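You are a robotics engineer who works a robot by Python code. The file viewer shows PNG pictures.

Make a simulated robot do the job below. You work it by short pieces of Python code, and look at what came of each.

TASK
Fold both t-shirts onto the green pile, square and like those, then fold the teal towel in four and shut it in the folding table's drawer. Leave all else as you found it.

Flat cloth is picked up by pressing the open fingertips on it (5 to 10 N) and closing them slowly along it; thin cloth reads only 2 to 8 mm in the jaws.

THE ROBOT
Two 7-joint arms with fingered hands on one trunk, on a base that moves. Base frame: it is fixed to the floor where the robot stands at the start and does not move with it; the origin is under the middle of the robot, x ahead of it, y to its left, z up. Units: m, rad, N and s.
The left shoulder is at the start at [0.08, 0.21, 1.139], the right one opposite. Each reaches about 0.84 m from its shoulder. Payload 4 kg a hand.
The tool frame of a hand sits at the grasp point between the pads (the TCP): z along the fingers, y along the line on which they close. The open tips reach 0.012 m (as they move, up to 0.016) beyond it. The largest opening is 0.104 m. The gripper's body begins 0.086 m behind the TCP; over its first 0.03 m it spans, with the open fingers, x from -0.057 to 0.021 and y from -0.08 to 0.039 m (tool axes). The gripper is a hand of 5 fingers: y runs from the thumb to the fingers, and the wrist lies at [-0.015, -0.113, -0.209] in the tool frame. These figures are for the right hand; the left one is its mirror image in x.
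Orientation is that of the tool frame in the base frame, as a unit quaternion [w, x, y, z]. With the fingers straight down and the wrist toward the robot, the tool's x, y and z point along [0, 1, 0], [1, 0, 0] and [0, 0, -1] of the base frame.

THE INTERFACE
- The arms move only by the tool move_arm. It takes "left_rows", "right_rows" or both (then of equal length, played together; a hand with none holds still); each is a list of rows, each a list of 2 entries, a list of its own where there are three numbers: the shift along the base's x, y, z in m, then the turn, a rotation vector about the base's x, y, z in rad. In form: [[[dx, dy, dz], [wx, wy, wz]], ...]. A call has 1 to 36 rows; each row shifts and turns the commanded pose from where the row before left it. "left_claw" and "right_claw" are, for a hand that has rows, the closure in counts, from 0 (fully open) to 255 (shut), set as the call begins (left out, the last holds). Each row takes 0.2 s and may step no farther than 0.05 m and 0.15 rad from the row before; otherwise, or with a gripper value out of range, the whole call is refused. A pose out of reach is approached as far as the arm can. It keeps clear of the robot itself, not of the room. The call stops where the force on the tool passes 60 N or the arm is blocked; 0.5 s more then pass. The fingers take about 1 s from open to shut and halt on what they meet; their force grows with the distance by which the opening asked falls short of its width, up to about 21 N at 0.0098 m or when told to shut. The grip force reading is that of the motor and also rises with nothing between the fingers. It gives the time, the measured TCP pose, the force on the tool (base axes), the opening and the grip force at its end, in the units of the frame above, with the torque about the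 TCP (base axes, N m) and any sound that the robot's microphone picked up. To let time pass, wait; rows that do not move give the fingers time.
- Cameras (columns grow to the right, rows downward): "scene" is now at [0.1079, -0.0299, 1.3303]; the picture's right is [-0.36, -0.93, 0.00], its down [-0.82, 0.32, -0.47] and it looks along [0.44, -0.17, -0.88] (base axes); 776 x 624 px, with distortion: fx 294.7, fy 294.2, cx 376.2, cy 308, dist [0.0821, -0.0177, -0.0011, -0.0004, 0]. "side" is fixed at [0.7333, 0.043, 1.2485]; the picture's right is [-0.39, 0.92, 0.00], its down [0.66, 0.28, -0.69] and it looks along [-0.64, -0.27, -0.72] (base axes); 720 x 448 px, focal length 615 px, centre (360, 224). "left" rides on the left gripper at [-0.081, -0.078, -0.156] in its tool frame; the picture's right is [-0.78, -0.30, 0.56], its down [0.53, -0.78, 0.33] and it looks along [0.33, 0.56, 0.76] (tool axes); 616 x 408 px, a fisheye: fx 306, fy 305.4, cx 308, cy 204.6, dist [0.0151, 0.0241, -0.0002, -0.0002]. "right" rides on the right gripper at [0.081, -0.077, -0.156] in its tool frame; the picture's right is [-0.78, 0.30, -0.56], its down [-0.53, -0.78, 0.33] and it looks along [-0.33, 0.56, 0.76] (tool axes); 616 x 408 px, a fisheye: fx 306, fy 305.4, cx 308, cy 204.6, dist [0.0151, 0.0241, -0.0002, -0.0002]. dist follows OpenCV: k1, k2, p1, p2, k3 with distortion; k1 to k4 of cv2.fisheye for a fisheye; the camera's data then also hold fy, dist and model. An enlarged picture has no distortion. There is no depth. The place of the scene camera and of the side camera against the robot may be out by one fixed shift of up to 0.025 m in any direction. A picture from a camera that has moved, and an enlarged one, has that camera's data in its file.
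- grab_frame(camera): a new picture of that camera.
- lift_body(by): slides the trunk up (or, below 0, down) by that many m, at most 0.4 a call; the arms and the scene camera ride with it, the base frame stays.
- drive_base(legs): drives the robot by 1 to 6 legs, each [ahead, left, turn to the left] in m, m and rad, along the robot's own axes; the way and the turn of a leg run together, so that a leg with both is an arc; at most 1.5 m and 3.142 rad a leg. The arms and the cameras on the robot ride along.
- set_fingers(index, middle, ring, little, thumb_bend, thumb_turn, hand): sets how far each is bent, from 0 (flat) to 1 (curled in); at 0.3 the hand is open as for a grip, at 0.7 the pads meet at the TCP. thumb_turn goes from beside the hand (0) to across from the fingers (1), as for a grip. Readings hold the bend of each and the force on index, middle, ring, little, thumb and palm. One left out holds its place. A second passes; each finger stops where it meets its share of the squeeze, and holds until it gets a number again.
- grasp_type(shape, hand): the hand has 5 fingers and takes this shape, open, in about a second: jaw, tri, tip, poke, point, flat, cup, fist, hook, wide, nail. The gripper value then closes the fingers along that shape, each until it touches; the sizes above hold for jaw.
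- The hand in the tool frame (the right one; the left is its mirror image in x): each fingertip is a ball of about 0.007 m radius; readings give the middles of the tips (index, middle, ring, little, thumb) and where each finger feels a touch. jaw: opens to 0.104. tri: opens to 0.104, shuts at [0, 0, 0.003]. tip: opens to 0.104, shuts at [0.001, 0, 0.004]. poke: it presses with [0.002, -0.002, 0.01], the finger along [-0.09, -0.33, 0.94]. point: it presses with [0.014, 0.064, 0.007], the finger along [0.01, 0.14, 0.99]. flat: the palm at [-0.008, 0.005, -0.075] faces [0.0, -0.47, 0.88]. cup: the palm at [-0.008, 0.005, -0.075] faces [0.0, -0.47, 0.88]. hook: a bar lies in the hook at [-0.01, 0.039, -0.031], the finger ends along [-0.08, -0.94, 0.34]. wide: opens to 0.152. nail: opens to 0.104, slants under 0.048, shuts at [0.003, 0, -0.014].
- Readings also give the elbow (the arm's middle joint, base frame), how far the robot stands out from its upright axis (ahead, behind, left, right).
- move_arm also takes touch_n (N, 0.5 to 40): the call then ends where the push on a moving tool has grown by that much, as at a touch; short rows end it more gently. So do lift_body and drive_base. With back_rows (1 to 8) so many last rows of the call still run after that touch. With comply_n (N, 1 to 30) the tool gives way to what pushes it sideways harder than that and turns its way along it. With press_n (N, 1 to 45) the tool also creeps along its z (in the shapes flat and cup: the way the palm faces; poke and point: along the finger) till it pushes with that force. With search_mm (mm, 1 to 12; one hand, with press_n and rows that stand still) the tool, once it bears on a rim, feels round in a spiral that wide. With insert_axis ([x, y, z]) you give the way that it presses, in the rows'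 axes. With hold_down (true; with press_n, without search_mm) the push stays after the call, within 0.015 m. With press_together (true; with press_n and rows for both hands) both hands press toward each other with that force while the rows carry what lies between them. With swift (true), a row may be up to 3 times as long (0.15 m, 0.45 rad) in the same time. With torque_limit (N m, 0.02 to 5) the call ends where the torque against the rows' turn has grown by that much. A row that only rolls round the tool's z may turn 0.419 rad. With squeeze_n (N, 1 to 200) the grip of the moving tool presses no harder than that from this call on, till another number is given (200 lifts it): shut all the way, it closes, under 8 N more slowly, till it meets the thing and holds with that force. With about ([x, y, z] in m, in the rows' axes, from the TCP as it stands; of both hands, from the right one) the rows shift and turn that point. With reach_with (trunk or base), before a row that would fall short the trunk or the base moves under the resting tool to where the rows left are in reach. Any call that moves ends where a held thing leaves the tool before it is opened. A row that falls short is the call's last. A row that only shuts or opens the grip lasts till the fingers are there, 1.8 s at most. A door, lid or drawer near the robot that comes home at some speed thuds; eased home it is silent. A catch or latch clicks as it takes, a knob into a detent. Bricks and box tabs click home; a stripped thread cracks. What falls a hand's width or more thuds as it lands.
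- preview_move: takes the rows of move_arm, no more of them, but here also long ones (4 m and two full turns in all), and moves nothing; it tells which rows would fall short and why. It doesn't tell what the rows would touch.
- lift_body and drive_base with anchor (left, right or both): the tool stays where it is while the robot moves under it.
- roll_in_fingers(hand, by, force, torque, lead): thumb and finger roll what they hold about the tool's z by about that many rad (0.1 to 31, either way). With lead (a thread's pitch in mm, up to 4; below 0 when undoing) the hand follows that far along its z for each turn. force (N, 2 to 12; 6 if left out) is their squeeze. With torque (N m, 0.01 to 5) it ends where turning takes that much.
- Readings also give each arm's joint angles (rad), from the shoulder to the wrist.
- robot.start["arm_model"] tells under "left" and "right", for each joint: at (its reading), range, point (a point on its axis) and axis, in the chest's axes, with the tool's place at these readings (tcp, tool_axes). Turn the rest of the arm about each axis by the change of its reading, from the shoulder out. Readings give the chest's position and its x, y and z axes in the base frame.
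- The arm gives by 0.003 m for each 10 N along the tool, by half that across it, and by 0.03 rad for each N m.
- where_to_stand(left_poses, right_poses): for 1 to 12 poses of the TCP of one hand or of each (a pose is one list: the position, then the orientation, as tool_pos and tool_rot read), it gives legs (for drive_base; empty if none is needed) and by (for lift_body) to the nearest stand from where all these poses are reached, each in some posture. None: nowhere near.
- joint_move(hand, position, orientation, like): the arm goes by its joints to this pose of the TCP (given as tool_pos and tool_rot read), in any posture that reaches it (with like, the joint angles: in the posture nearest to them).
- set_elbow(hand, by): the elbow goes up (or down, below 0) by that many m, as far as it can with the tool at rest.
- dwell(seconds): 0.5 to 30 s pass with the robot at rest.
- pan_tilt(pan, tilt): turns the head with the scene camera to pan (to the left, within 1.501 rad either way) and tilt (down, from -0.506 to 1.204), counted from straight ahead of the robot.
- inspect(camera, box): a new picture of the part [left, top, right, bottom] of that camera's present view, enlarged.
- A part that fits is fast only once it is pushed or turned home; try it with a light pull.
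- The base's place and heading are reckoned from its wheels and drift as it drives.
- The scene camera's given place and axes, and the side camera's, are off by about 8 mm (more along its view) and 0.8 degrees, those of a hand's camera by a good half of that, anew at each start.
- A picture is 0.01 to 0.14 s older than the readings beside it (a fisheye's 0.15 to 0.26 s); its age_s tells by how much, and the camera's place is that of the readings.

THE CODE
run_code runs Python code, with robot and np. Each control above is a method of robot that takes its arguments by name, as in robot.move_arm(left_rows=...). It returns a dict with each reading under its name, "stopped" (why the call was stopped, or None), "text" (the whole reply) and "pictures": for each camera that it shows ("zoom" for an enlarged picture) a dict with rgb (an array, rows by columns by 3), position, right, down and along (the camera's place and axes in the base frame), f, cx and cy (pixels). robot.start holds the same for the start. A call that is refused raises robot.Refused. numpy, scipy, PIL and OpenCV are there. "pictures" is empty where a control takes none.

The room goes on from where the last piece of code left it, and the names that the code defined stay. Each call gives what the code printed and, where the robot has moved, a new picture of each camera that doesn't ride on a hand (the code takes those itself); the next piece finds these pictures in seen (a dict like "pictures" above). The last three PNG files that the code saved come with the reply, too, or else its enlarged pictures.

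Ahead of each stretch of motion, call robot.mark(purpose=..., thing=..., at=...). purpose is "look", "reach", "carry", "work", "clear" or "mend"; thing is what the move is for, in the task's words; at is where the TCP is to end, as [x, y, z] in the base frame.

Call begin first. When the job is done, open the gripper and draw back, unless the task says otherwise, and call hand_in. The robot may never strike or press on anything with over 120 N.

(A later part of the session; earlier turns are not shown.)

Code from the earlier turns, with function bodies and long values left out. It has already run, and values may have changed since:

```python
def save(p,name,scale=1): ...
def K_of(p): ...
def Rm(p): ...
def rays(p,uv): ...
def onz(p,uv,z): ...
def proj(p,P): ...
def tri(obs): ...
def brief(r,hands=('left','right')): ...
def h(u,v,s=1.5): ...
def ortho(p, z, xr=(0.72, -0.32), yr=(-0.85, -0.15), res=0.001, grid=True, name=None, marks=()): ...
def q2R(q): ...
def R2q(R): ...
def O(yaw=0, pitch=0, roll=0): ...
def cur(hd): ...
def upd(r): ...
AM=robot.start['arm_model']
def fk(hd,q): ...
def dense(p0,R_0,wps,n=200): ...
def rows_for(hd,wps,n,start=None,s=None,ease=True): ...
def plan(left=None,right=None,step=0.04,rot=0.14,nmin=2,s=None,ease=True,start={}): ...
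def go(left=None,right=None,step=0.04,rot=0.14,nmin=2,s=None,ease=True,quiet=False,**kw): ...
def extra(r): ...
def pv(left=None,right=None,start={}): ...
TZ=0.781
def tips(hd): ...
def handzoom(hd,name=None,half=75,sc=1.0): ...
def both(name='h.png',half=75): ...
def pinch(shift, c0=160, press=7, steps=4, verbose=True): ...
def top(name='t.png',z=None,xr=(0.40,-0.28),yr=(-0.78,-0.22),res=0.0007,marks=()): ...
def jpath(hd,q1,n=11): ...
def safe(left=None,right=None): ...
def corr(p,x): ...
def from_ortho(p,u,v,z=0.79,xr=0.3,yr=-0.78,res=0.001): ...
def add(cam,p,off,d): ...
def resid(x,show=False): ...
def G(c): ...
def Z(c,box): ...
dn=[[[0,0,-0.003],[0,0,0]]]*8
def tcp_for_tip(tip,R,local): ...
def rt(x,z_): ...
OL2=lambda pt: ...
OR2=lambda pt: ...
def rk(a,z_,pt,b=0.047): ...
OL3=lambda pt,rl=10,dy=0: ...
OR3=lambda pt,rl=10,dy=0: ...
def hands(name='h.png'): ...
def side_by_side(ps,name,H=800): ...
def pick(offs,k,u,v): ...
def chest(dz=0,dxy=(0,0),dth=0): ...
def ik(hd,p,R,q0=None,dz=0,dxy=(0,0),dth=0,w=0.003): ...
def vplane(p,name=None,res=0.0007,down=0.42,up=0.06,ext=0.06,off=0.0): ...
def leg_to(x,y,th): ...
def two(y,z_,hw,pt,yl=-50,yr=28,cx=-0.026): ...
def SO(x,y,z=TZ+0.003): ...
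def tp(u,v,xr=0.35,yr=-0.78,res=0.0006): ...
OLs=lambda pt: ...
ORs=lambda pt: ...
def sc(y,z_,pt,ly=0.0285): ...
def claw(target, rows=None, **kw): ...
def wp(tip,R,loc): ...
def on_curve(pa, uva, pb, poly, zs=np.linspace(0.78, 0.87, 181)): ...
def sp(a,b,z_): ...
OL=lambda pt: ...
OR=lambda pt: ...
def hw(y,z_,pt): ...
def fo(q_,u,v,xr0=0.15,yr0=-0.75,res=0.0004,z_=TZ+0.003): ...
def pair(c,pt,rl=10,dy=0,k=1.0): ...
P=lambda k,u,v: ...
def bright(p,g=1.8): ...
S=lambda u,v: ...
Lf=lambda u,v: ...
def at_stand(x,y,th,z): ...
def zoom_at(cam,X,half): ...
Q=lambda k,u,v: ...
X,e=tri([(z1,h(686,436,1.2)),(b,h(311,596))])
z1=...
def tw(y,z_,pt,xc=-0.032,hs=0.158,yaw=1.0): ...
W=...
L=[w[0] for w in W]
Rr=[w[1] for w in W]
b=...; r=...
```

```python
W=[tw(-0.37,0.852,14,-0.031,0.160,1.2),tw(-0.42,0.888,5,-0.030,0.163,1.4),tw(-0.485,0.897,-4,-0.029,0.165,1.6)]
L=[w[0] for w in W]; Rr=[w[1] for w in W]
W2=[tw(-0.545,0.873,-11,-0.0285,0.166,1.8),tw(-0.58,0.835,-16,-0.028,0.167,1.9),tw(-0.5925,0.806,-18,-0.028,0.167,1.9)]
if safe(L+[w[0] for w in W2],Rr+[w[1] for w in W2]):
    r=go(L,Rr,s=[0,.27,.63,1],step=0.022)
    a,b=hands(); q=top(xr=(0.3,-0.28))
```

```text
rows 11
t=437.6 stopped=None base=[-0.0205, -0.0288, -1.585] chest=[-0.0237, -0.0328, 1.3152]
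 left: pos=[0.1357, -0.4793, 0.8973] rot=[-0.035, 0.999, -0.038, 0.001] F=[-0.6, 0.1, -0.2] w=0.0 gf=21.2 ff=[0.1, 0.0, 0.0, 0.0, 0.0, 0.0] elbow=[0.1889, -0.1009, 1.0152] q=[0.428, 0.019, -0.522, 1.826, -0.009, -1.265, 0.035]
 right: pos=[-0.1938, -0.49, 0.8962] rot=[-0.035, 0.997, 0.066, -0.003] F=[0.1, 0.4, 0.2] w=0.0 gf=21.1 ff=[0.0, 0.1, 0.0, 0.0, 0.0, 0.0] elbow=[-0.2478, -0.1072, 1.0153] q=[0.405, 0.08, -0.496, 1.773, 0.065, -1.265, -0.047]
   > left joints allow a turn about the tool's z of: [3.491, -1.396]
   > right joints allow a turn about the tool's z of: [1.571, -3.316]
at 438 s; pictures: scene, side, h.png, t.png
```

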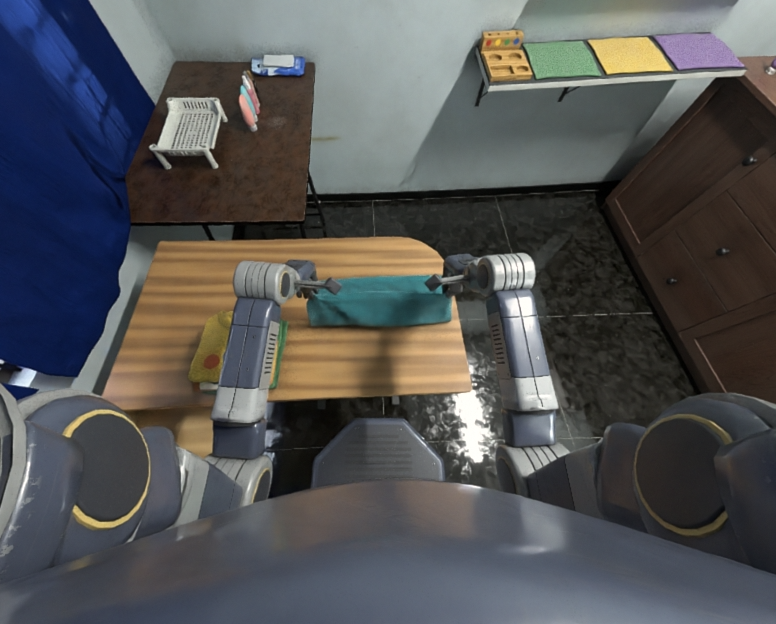

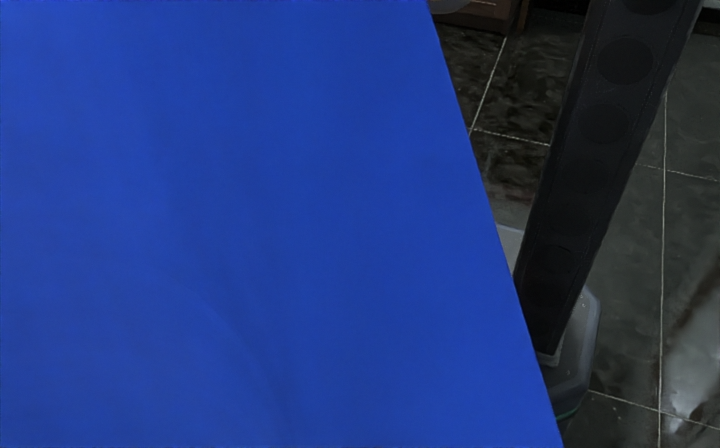

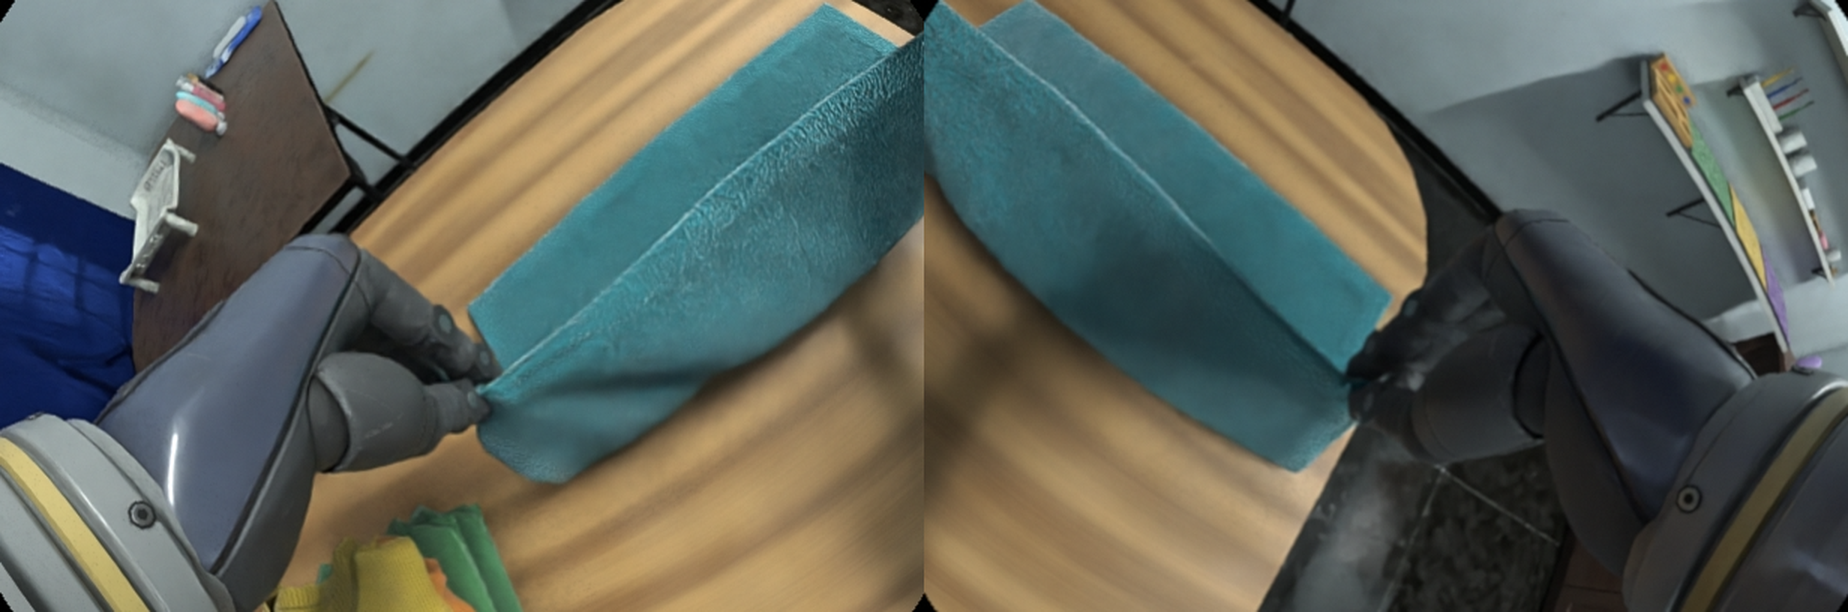

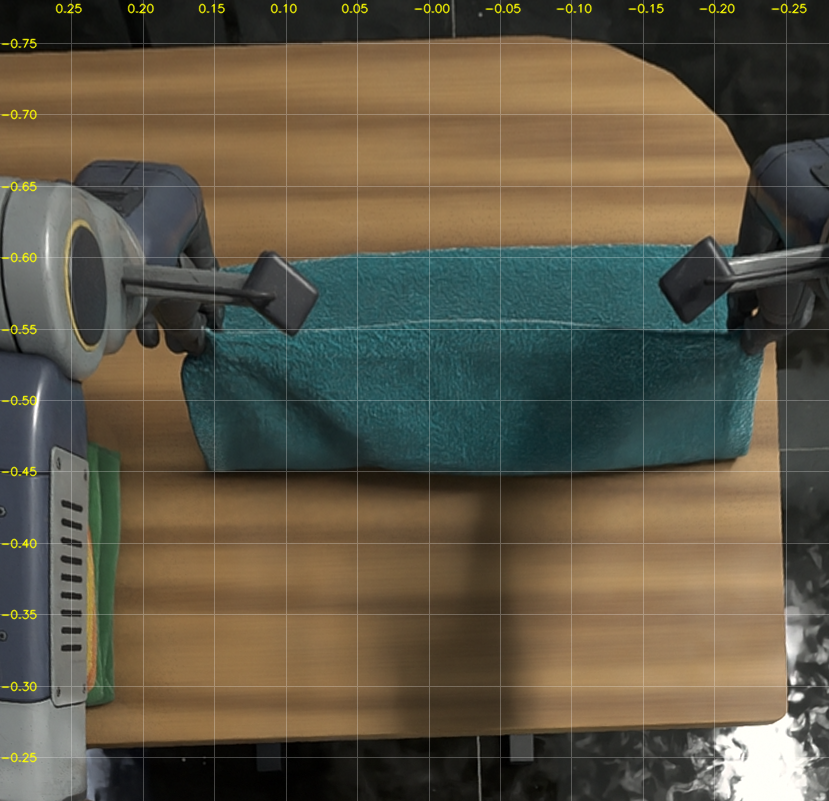

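```python
import inspect as _i
q=top('t.png',xr=(0.30,-0.30),yr=(-0.72,-0.30)); hands('h.png'); s=G('scene'); save(s,'s.png',1.5)
```

```text
at 438 s; pictures: t.png, h.png, s.png
```

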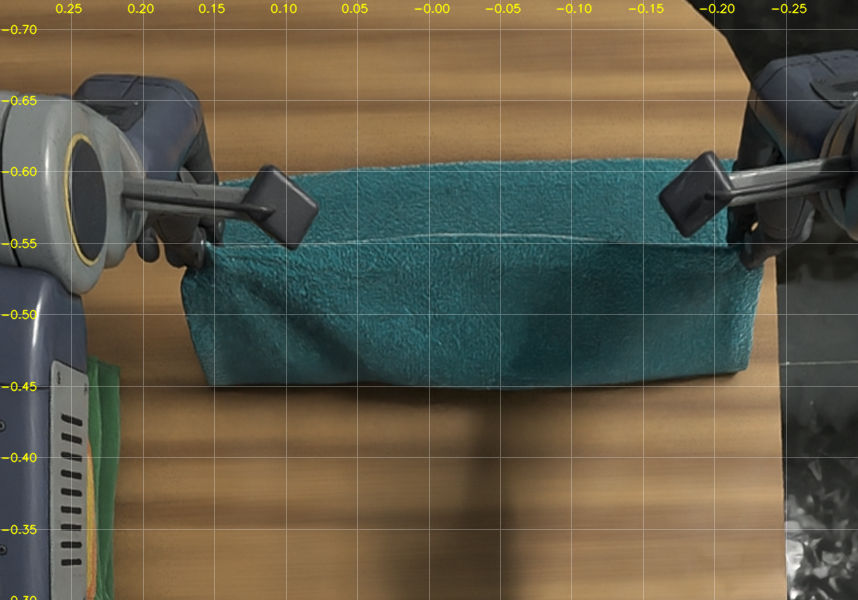

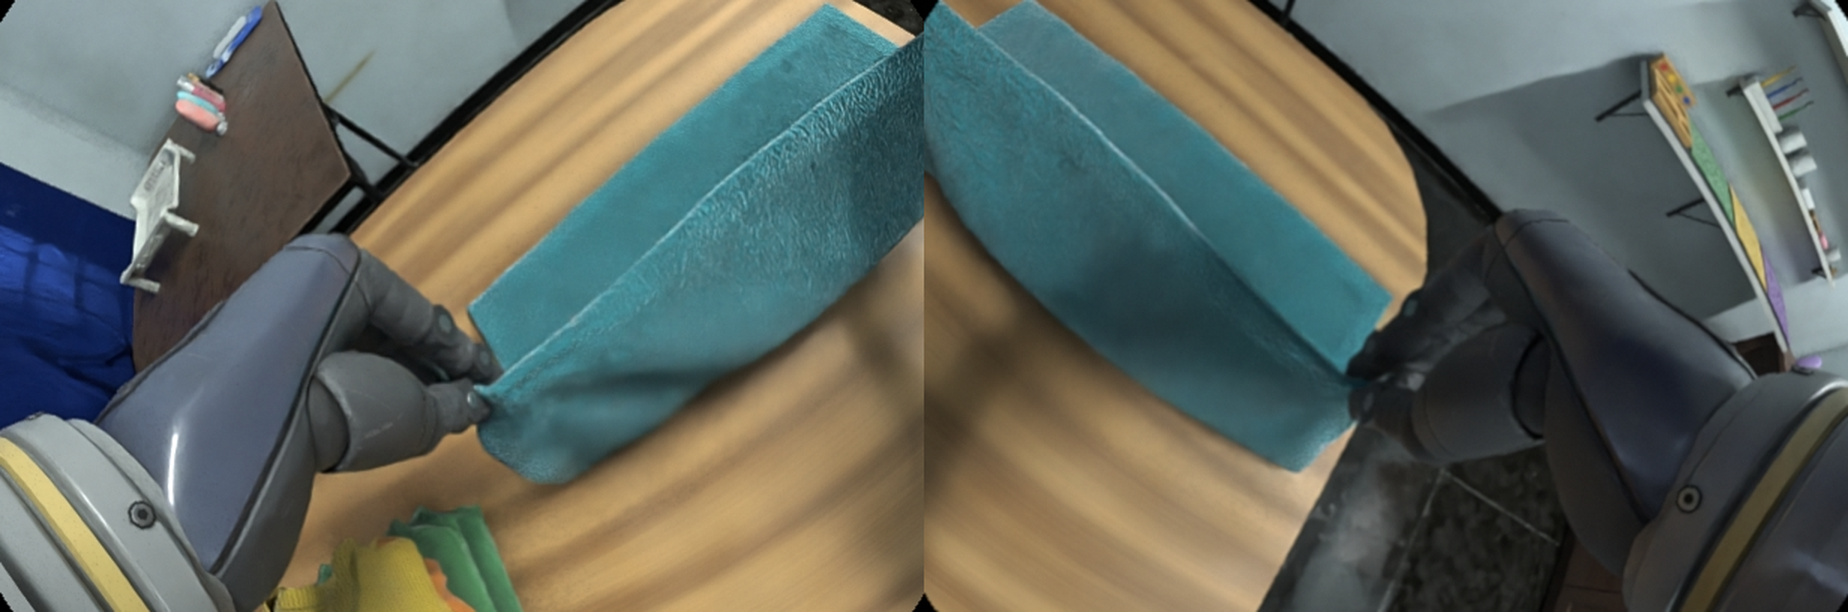

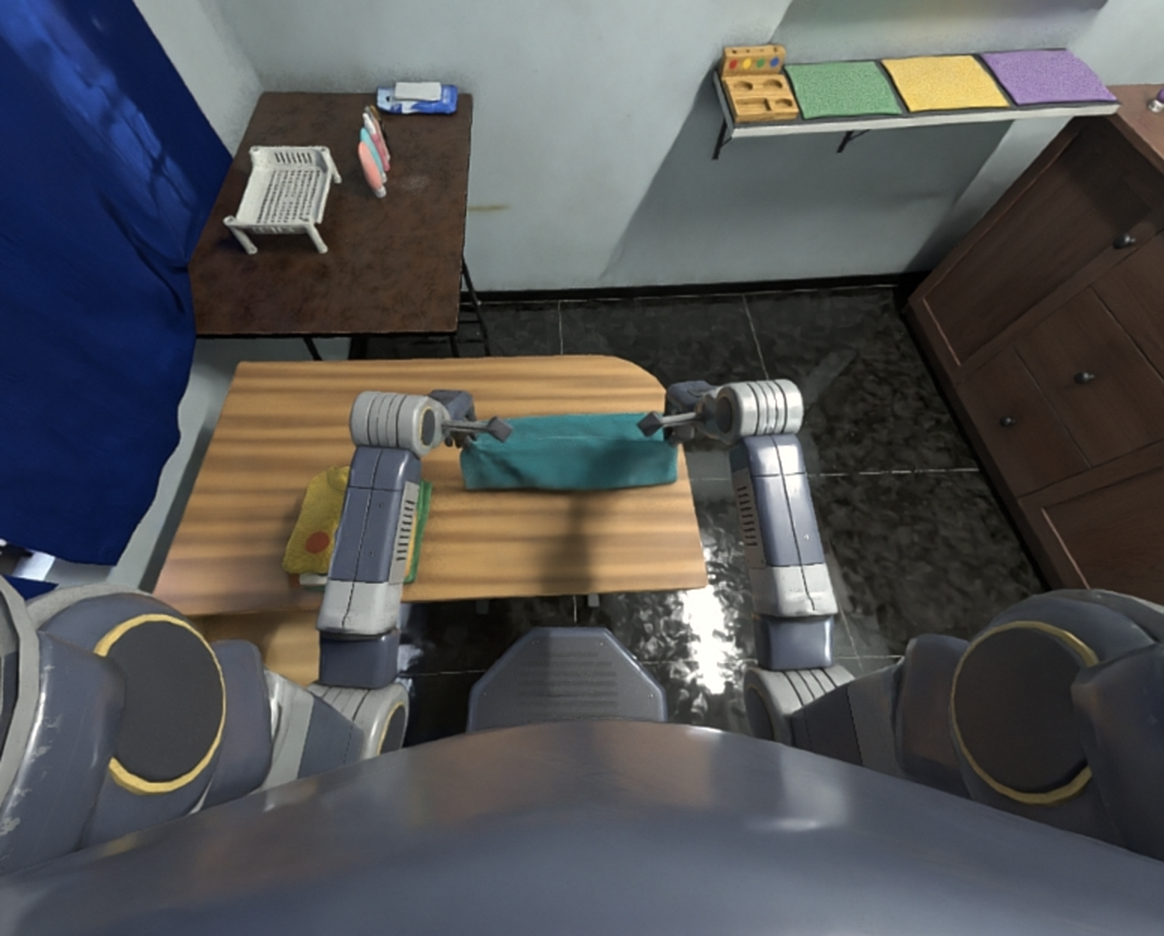

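```python
robot.mark(purpose='work',thing='teal towel',at=[float(v) for v in W2[-1][0][0]])
if safe([w[0] for w in W2],[w[1] for w in W2]):
    r=go([w[0] for w in W2],[w[1] for w in W2],step=0.022,s=[0,.4,.75,1])
q=top('t.png',xr=(0.30,-0.30),yr=(-0.72,-0.30)); both('h.png',half=100)
```

```text
rows 9
t=440.8 stopped=None base=[-0.0205, -0.0288, -1.585] chest=[-0.0253, -0.0349, 1.314]
 left: pos=[0.1403, -0.5878, 0.8057] rot=[-0.157, 0.987, -0.037, 0.005] F=[-0.2, 0.1, 0.4] w=0.0 gf=20.8 ff=[0.1, 0.0, 0.1, 0.1, 0.1, 0.0] elbow=[0.2268, -0.2513, 1.0521] q=[0.244, 0.557, -0.545, 0.981, 0.229, -1.145, 0.155]
 right: pos=[-0.1955, -0.5975, 0.8083] rot=[-0.155, 0.985, 0.071, -0.009] F=[0.1, 0.2, -0.2] w=0.0 gf=21.0 ff=[0.0, 0.0, 0.1, 0.0, 0.0, 0.1] elbow=[-0.2762, -0.2615, 1.0609] q=[0.183, 0.607, -0.482, 0.899, 0.26, -1.121, 0.037]
   > left joints allow a turn about the tool's z of: [1.047, -1.222]
   > right joints allow a turn about the tool's z of: [1.222, -0.873]
at 441 s; pictures: scene, side, t.png, h.png
```

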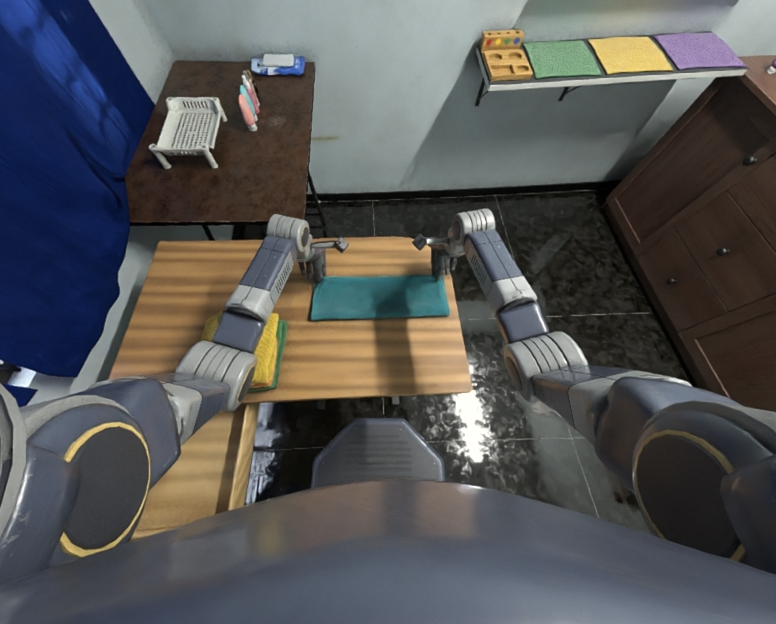

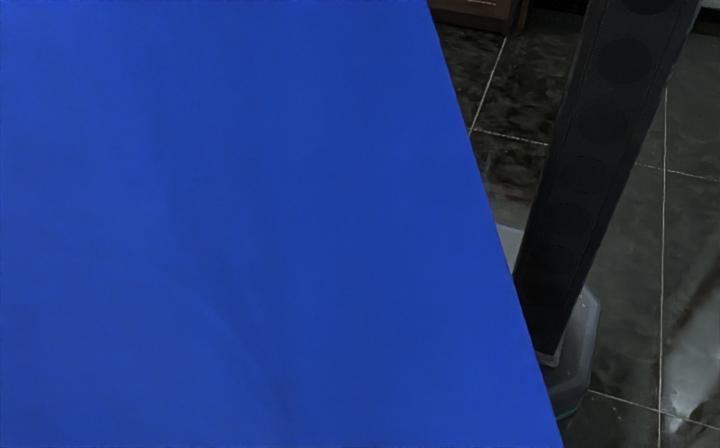

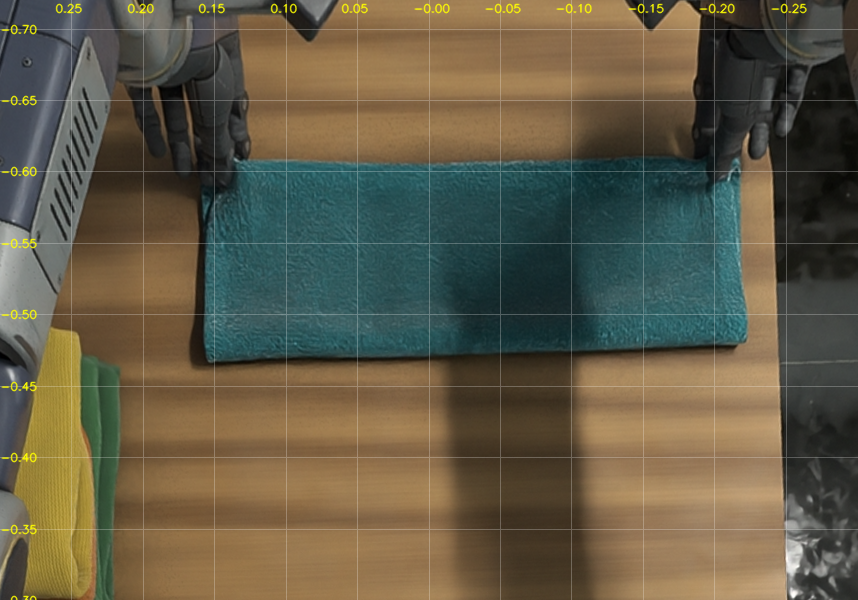

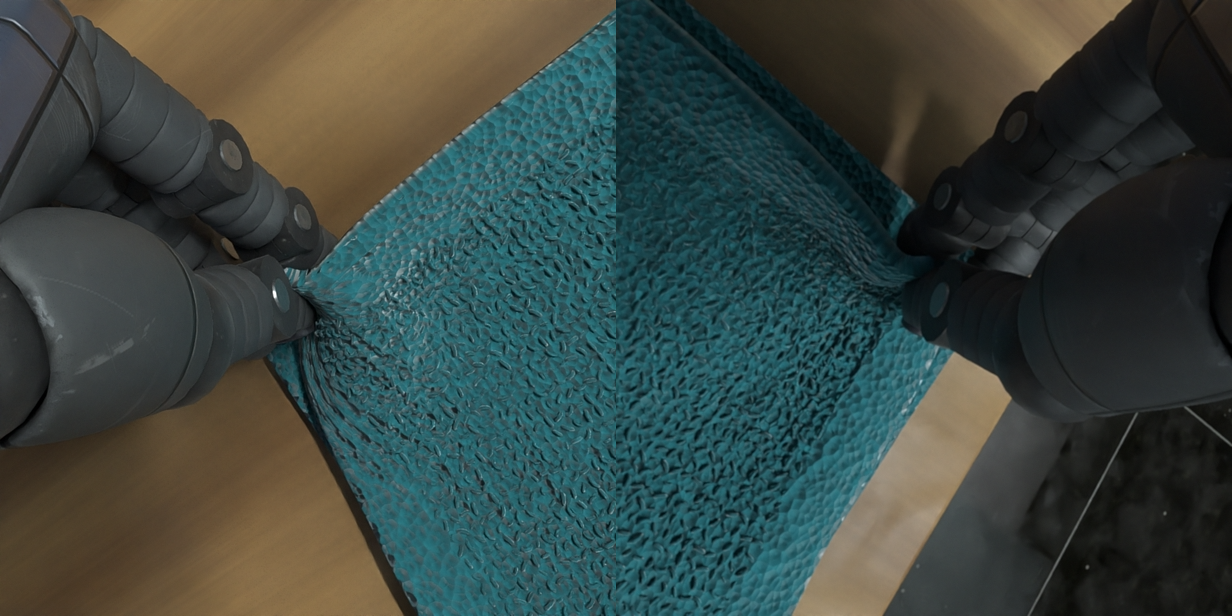

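```python
pL,RL=cur('left'); pR,RR_=cur('right')
L=[(pL+[0.001,-0.006,0.008],O(-4,-17,0)),(pL+[0.012,-0.012,0.05],O(-10,-12,0)),((0.24,-0.60,0.94),O(-42,-2,0)),((0.33,-0.57,0.97),O(-72,4,0))]
Rr=[(pR+[-0.001,-0.006,0.007],O(8,-17,0)),(pR+[-0.004,-0.012,0.045],O(14,-12,0)),((-0.208,-0.575,0.875),O(55,-4,0)),((-0.213,-0.545,0.85),O(92,0,0))]
print(safe(L,Rr))
for hd,W_ in (('left',L+[((0.15,-0.535,0.82),O(-88,0,0)),((0.13,-0.535,1.0),O(-88,10,0)),((0.13,-0.535,1.10),O(-88,20,0))]),('right',Rr+[((-0.2,-0.545,0.795),O(92,0,0)),((-0.03,-0.54,0.97),O(92,0,0)),((0.14,-0.535,0.82),O(92,-18,0))])):
    q0=None
    for p_,R_ in W_:
        q0,e,el,wr=ik(hd,p_,R_,q0=q0); print(hd,np.round(p_,3),q0.round(2),round(e,4),el.round(2),wr.round(2))
print(AM['left']['range']); print(AM['right']['range'])
```

```text
True
left [ 0.141 -0.594  0.814] [ 0.25  0.56 -0.54  0.99  0.23 -1.15  0.16] 0.0 [ 0.23 -0.25  1.05] [ 0.16 -0.55  1.05]
left [ 0.152 -0.6    0.856] [ 0.33  0.53 -0.54  1.17  0.26 -1.19  0.  ] 0.0 [ 0.24 -0.24  1.05] [ 0.18 -0.54  1.08]
left [ 0.24 -0.6   0.94] [ 0.6   0.64 -0.44  1.23  0.73 -1.42 -0.87] 0.0001 [ 0.28 -0.25  1.06] [ 0.32 -0.53  1.15]
left [ 0.33 -0.57  0.97] [ 0.74  0.89 -0.37  0.87  1.01 -1.76 -1.57] 0.0001 [ 0.34 -0.28  1.11] [ 0.46 -0.54  1.17]
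left [ 0.15  -0.535  0.82 ] [ 0.46  0.58 -0.53  0.91  0.94 -1.46 -1.66] 0.0 [ 0.26 -0.25  1.05] [ 0.26 -0.55  1.03]
left [ 0.13  -0.535  1.   ] [ 0.5   0.69 -0.44  1.28  1.14 -1.8  -1.33] 0.0 [ 0.27 -0.27  1.07] [ 0.28 -0.54  1.19]
left [ 0.13  -0.535  1.1  ] [ 0.49  0.81 -0.33  1.32  1.36 -1.91 -1.16] 0.0 [ 0.28 -0.29  1.09] [ 0.31 -0.54  1.26]
right [-0.196 -0.604  0.815] [ 0.18  0.62 -0.48  0.91  0.26 -1.12  0.04] 0.0 [-0.28 -0.26  1.06] [-0.22 -0.56  1.05]
right [-0.2   -0.61   0.853] [ 0.25  0.58 -0.48  1.07  0.3  -1.16 -0.09] 0.0 [-0.28 -0.25  1.05] [-0.23 -0.55  1.08]
right [-0.208 -0.575  0.875] [ 0.42  0.54 -0.48  1.16  0.72 -1.32 -1.  ] 0.0001 [-0.3  -0.23  1.05] [-0.3  -0.53  1.09]
right [-0.213 -0.545  0.85 ] [ 0.41  0.67 -0.49  0.87  0.94 -1.55 -1.7 ] 0.0001 [-0.32 -0.26  1.07] [-0.33 -0.56  1.06]
right [-0.2   -0.545  0.795] [ 0.34  0.68 -0.49  0.66  0.97 -1.4  -1.81] 0.0 [-0.3  -0.27  1.07] [-0.31 -0.56  1.  ]
right [-0.03 -0.54  0.97] [ 0.07  0.75 -0.51  1.17  0.95 -1.57 -1.12] 0.0001 [-0.26 -0.3   1.08] [-0.14 -0.56  1.18]
right [ 0.14  -0.535  0.82 ] [-0.64  1.1  -0.58  0.06  0.89 -0.95 -1.1 ] 0.0086 [-0.09 -0.33  1.16] [ 0.09 -0.54  1.06]
[[-1.8675, 1.8675], [-1.15192, 2.16421], [-2.56563, 2.56563], [0.03491, 2.56563], [-2.86234, 2.86234], [-2.00713, 2.00713], [-3.00197, 3.00197]]
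[[-1.8675, 1.8675], [-1.15192, 2.16421], [-2.56563, 2.56563], [0.03491, 2.56563], [-2.86234, 2.86234], [-2.00713, 2.00713], [-3.00197, 3.00197]]
at 441 s; pictures: scene, side
```

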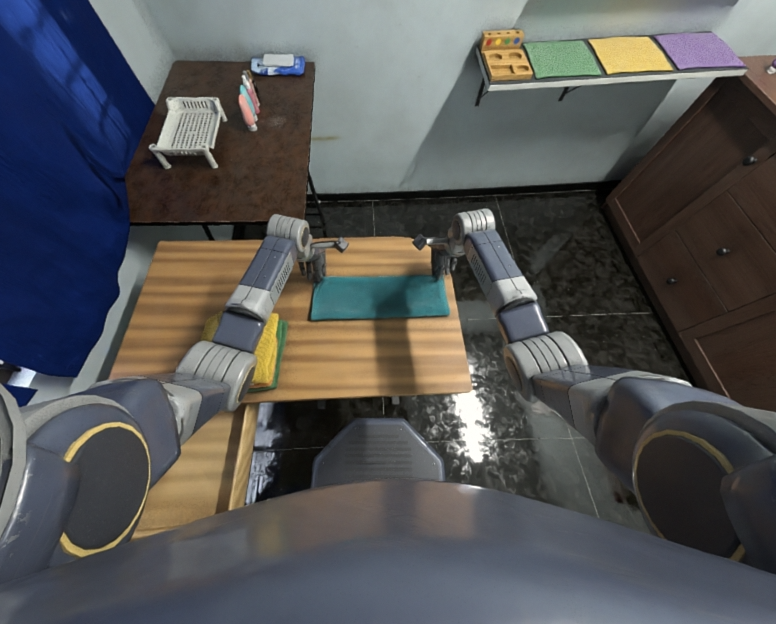

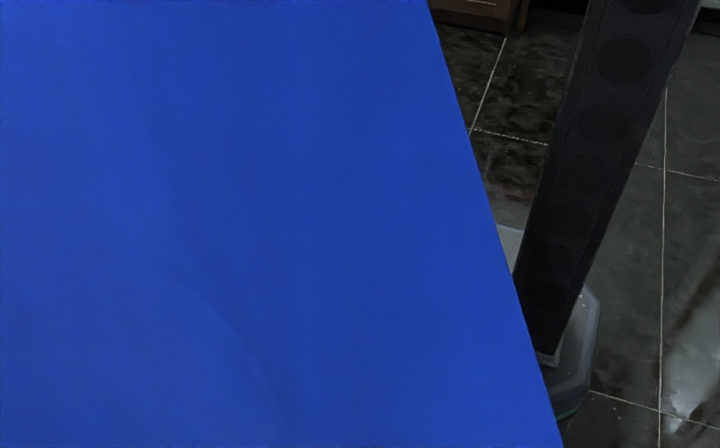

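```python
L=[(pL+[0.012,-0.012,0.05],O(-10,-12,0)),((0.24,-0.60,0.935),O(-40,-2,5)),((0.33,-0.575,0.96),O(-68,4,12))]
Rr=[(pR+[-0.004,-0.012,0.045],O(14,-12,0)),((-0.208,-0.578,0.875),O(55,-4,0)),((-0.213,-0.545,0.85),O(92,0,0))]
robot.mark(purpose='clear',thing='teal towel',at=(pR+[0,-0.006,0.008]).round(3).tolist())
rw=[[[0,-0.001,0.0005],[0,0,0]],[[0,-0.002,0.002],[0,0,0]],[[0,-0.003,0.005],[0,0,0]]]
r=claw({'left':160,'right':160},rows={'left':rw,'right':rw}); brief(r); extra(r)
both('h.png',half=100)
if r['left_width']>0.03 and r['right_width']>0.03:
    robot.mark(purpose='reach',thing='teal towel',at=[-0.213,-0.545,0.85])
    r=go(L,Rr,s=[0,.2,.6,1],step=0.035)
    q=top('t.png',xr=(0.30,-0.30),yr=(-0.72,-0.30)); hands('a.png')
```

```text
t=442.5 stopped=None base=[-0.0205, -0.0288, -1.585] chest=[-0.0253, -0.0352, 1.314]
 left: pos=[0.138, -0.5939, 0.8125] rot=[-0.157, 0.987, -0.037, 0.006] F=[1.0, 0.7, 0.1] w=0.0404 gf=0.1 ff=[0.0, 0.1, 0.0, 0.1, 0.0, 0.0] elbow=[0.2259, -0.2555, 1.053] q=[0.236, 0.579, -0.541, 0.972, 0.236, -1.157, 0.157]
 right: pos=[-0.1954, -0.603, 0.8159] rot=[-0.155, 0.985, 0.071, -0.009] F=[-0.3, -0.2, 0.0] w=0.0397 gf=0.0 ff=[0.1, 0.0, 0.0, 0.1, 0.2, 0.1] elbow=[-0.2757, -0.264, 1.0622] q=[0.178, 0.628, -0.478, 0.894, 0.265, -1.134, 0.037]
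   > left joints allow a turn about the tool's z of: [1.047, -1.222]
   > right joints allow a turn about the tool's z of: [1.222, -0.873]
rows 17
t=446.4 stopped=None base=[-0.0205, -0.0288, -1.585] chest=[-0.0235, -0.0353, 1.3154]
 left: pos=[0.3321, -0.5759, 0.9617] rot=[0.088, 0.827, -0.551, 0.064] F=[0.3, -0.4, 0.1] w=0.039 gf=0.1 ff=[0.1, 0.0, 0.0, 0.0, 0.0, 0.0] elbow=[0.3278, -0.2313, 1.0771] q=[0.845, 0.723, -0.447, 1.126, 1.023, -1.59, -1.576]
 right: pos=[-0.2135, -0.5461, 0.8489] rot=[0.001, 0.697, 0.717, -0.002] F=[-0.2, 0.0, 0.7] w=0.0397 gf=0.0 ff=[0.1, 0.0, 0.0, 0.1, 0.0, 0.0] elbow=[-0.3228, -0.2586, 1.0688] q=[0.443, 0.677, -0.564, 0.869, 0.986, -1.525, -1.682]
   > left joints allow a turn about the tool's z of: [1.745, -4.712]
   > right joints allow a turn about the tool's z of: [4.363, -1.047]
at 446 s; pictures: scene, side, h.png, t.png, a.png
```

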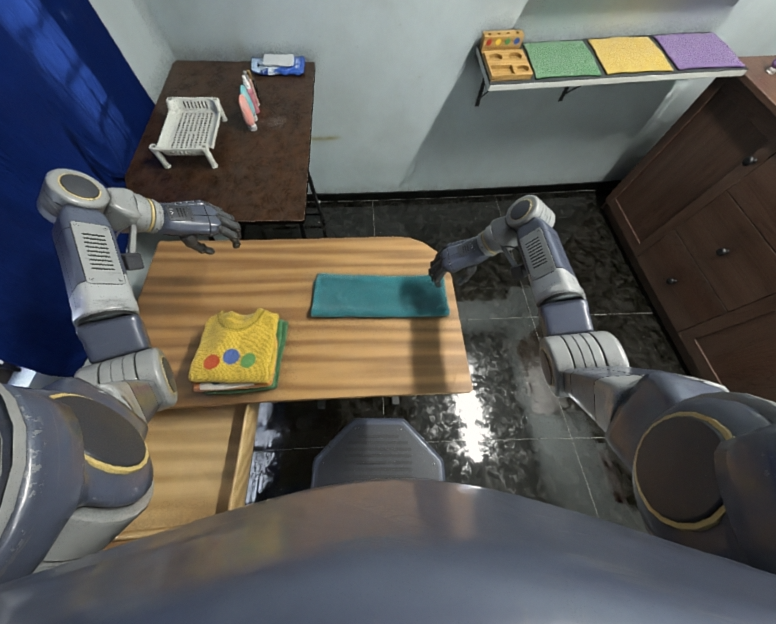

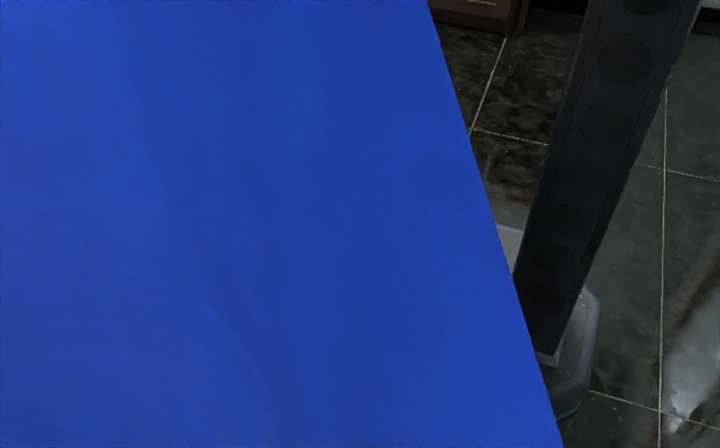

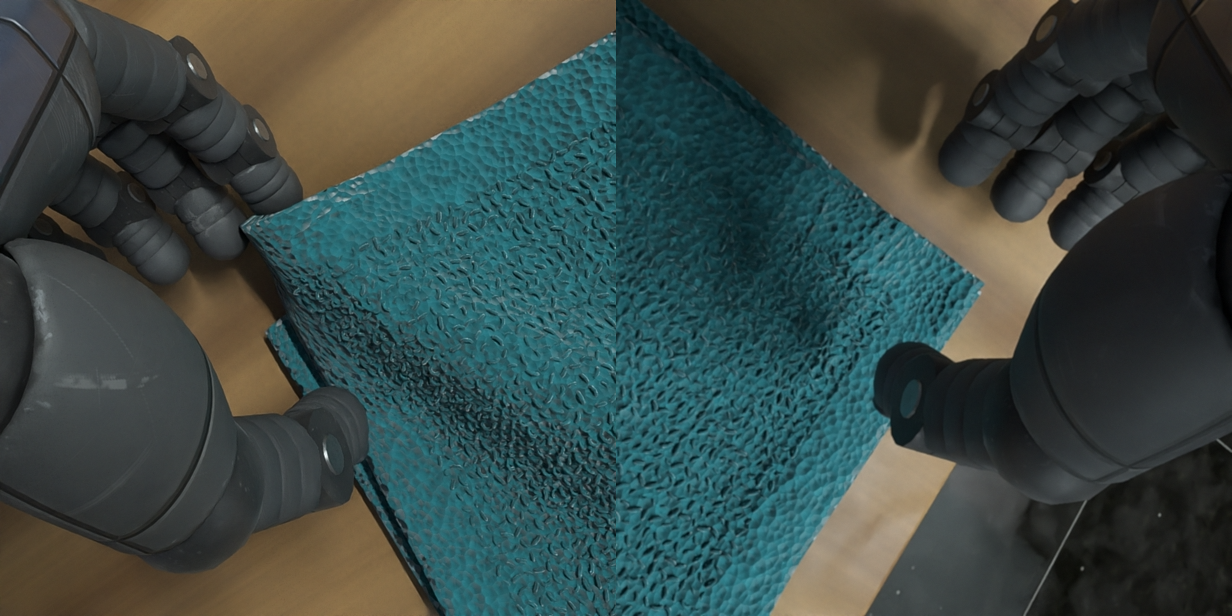

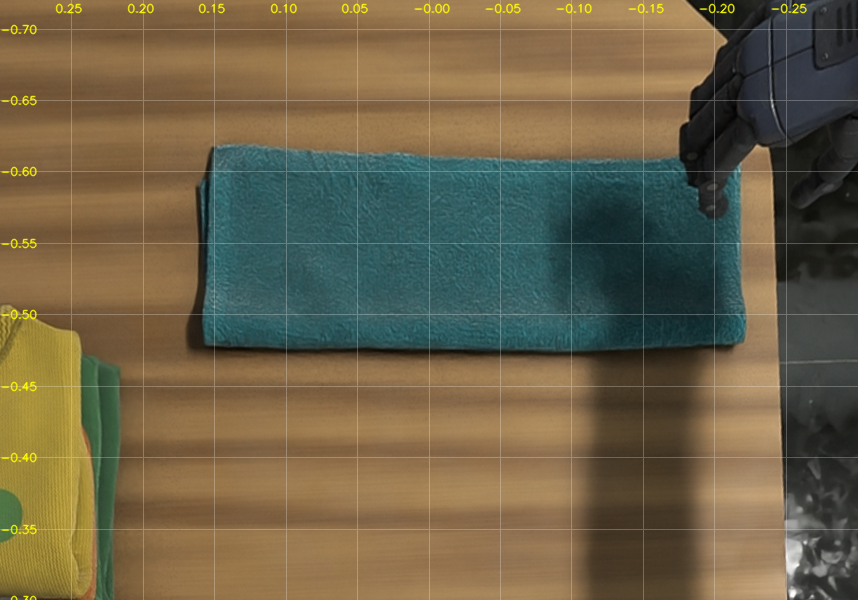

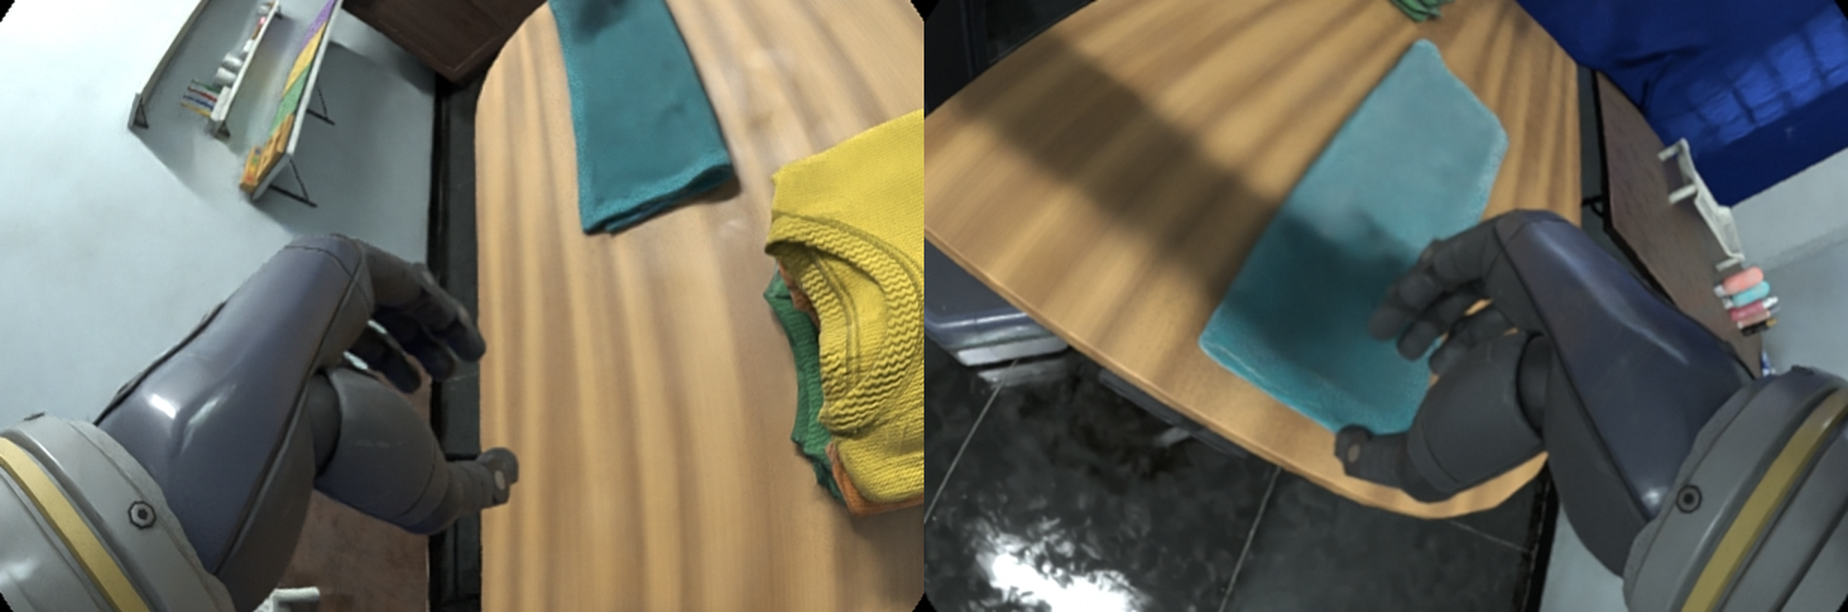

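```python
zl=zoom_at('left',(0.15,-0.545,0.79),70); zr=zoom_at('right',(-0.215,-0.54,0.785),110)
zs=zoom_at('scene',(0.15,-0.545,0.79),34)
o=side_by_side([bright(zl,1.2),bright(zs,1.3)],'a.png',800)
ortho(zr,TZ+0.004,(-0.13,-0.27),(-0.63,-0.45),0.00025,name='b.png',marks=[t for t in tips('right')])
ortho(zl,TZ+0.004,(0.22,0.08),(-0.64,-0.45),0.00025,name='c.png')
print(tips('right').round(4))
```

```text
[[-0.1868 -0.5397  0.845 ]
 [-0.1857 -0.5562  0.8457]
 [-0.1871 -0.5736  0.8484]
 [-0.1829 -0.5881  0.8613]
 [-0.2418 -0.5472  0.8458]]
at 446 s; pictures: a.png, b.png, c.png
```

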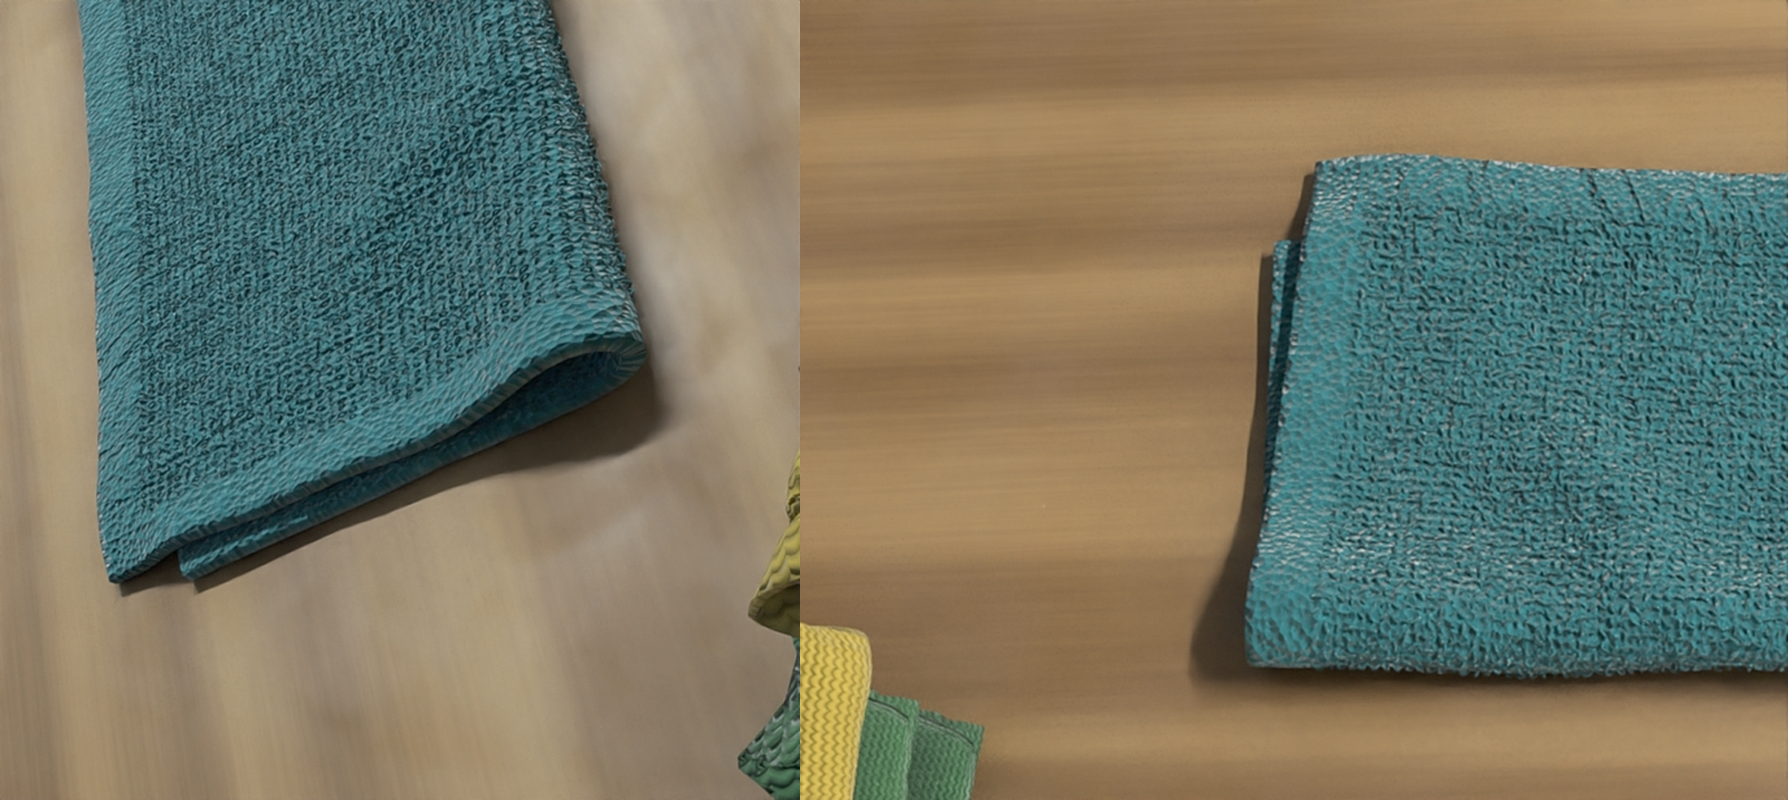

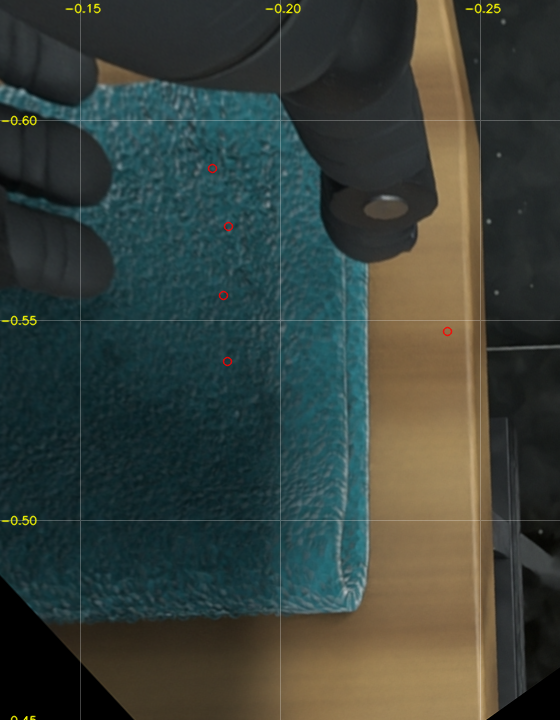

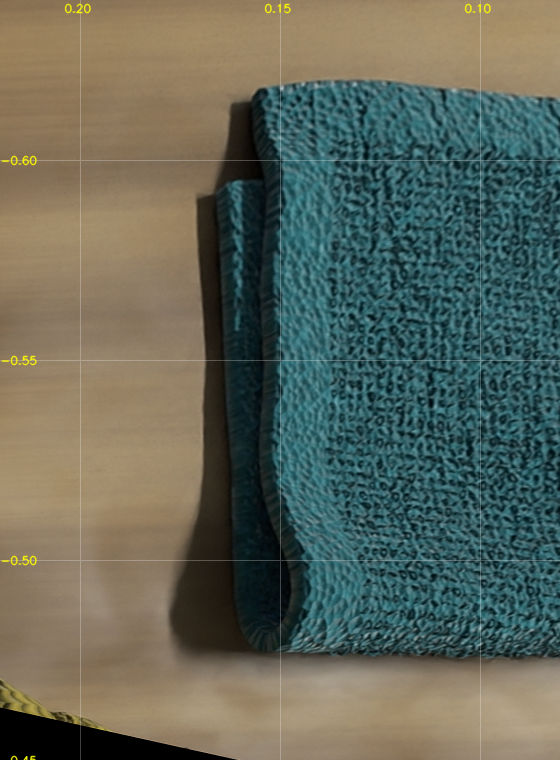

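```python
Rg=O(91,3,0); pg=np.array([-0.2085,-0.541,0.807])
robot.mark(purpose='reach',thing='teal towel',at=[-0.2085,-0.541,0.795])
r=go(None,[(pg,Rg)],step=0.02,right_claw=170)
print(tips('right').round(4)); handzoom('right','a.png',half=80)
print(dn)
r=upd(robot.move_arm(right_rows=[[[0,0,-0.004],[0,0,0]]]*5,touch_n=2.5)); brief(r,['right']); extra(r)
print(tips('right').round(4)); handzoom('right','b.png',half=80)
```

```text
rows 3
t=447.4 stopped=None base=[-0.0205, -0.0288, -1.585] chest=[-0.0237, -0.0352, 1.3154]
 right: pos=[-0.2069, -0.5407, 0.8078] rot=[0.018, 0.698, 0.715, 0.019] F=[0.1, -0.3, 0.1] w=0.0362 gf=0.1 ff=[0.0, 0.0, 0.0, 0.0, 0.0, 0.0] elbow=[-0.3163, -0.2606, 1.0728] q=[0.408, 0.67, -0.532, 0.7, 1.035, -1.438, -1.813]
   > right joints allow a turn about the tool's z of: [4.014, -0.524]
[[-0.1819 -0.5343  0.8047]
 [-0.1822 -0.5509  0.8052]
 [-0.1802 -0.5679  0.8089]
 [-0.1793 -0.5833  0.8213]
 [-0.2321 -0.5413  0.8035]]
[[[0, 0, -0.003], [0, 0, 0]], [[0, 0, -0.003], [0, 0, 0]], [[0, 0, -0.003], [0, 0, 0]], [[0, 0, -0.003], [0, 0, 0]], [[0, 0, -0.003], [0, 0, 0]], [[0, 0, -0.003], [0, 0, 0]], [[0, 0, -0.003], [0, 0, 0]], [[0, 0, -0.003], [0, 0, 0]]]
t=448.9 stopped=stopped in row 5 (right hand): the force on the tool changed by as much as was asked; the commanded pose now lies on the row's line, as far along as the tool got base=[-0.0205, -0.0288, -1.585] chest=[-0.0237, -0.0352, 1.3154]
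 right: pos=[-0.2079, -0.5413, 0.7962] rot=[0.019, 0.698, 0.715, 0.02] F=[-0.1, 0.1, 1.3] w=0.036 gf=0.0 ff=[0.0, 0.0, 0.1, 0.0, 0.1, 0.0] elbow=[-0.3171, -0.2652, 1.0721] q=[0.393, 0.681, -0.524, 0.644, 1.042, -1.41, -1.85]
   > right joints allow a turn about the tool's z of: [4.014, -0.524]
   > stopped in row 5 (right hand): the force on the tool changed by as much as was asked; the commanded pose now lies on the row's line, as far along as the tool got
[[-0.1828 -0.5349  0.7932]
 [-0.1832 -0.5515  0.7936]
 [-0.1827 -0.5684  0.7966]
 [-0.1804 -0.5839  0.8097]
 [-0.2331 -0.5419  0.7918]]
at 449 s; pictures: scene, side, a.png, b.png
```

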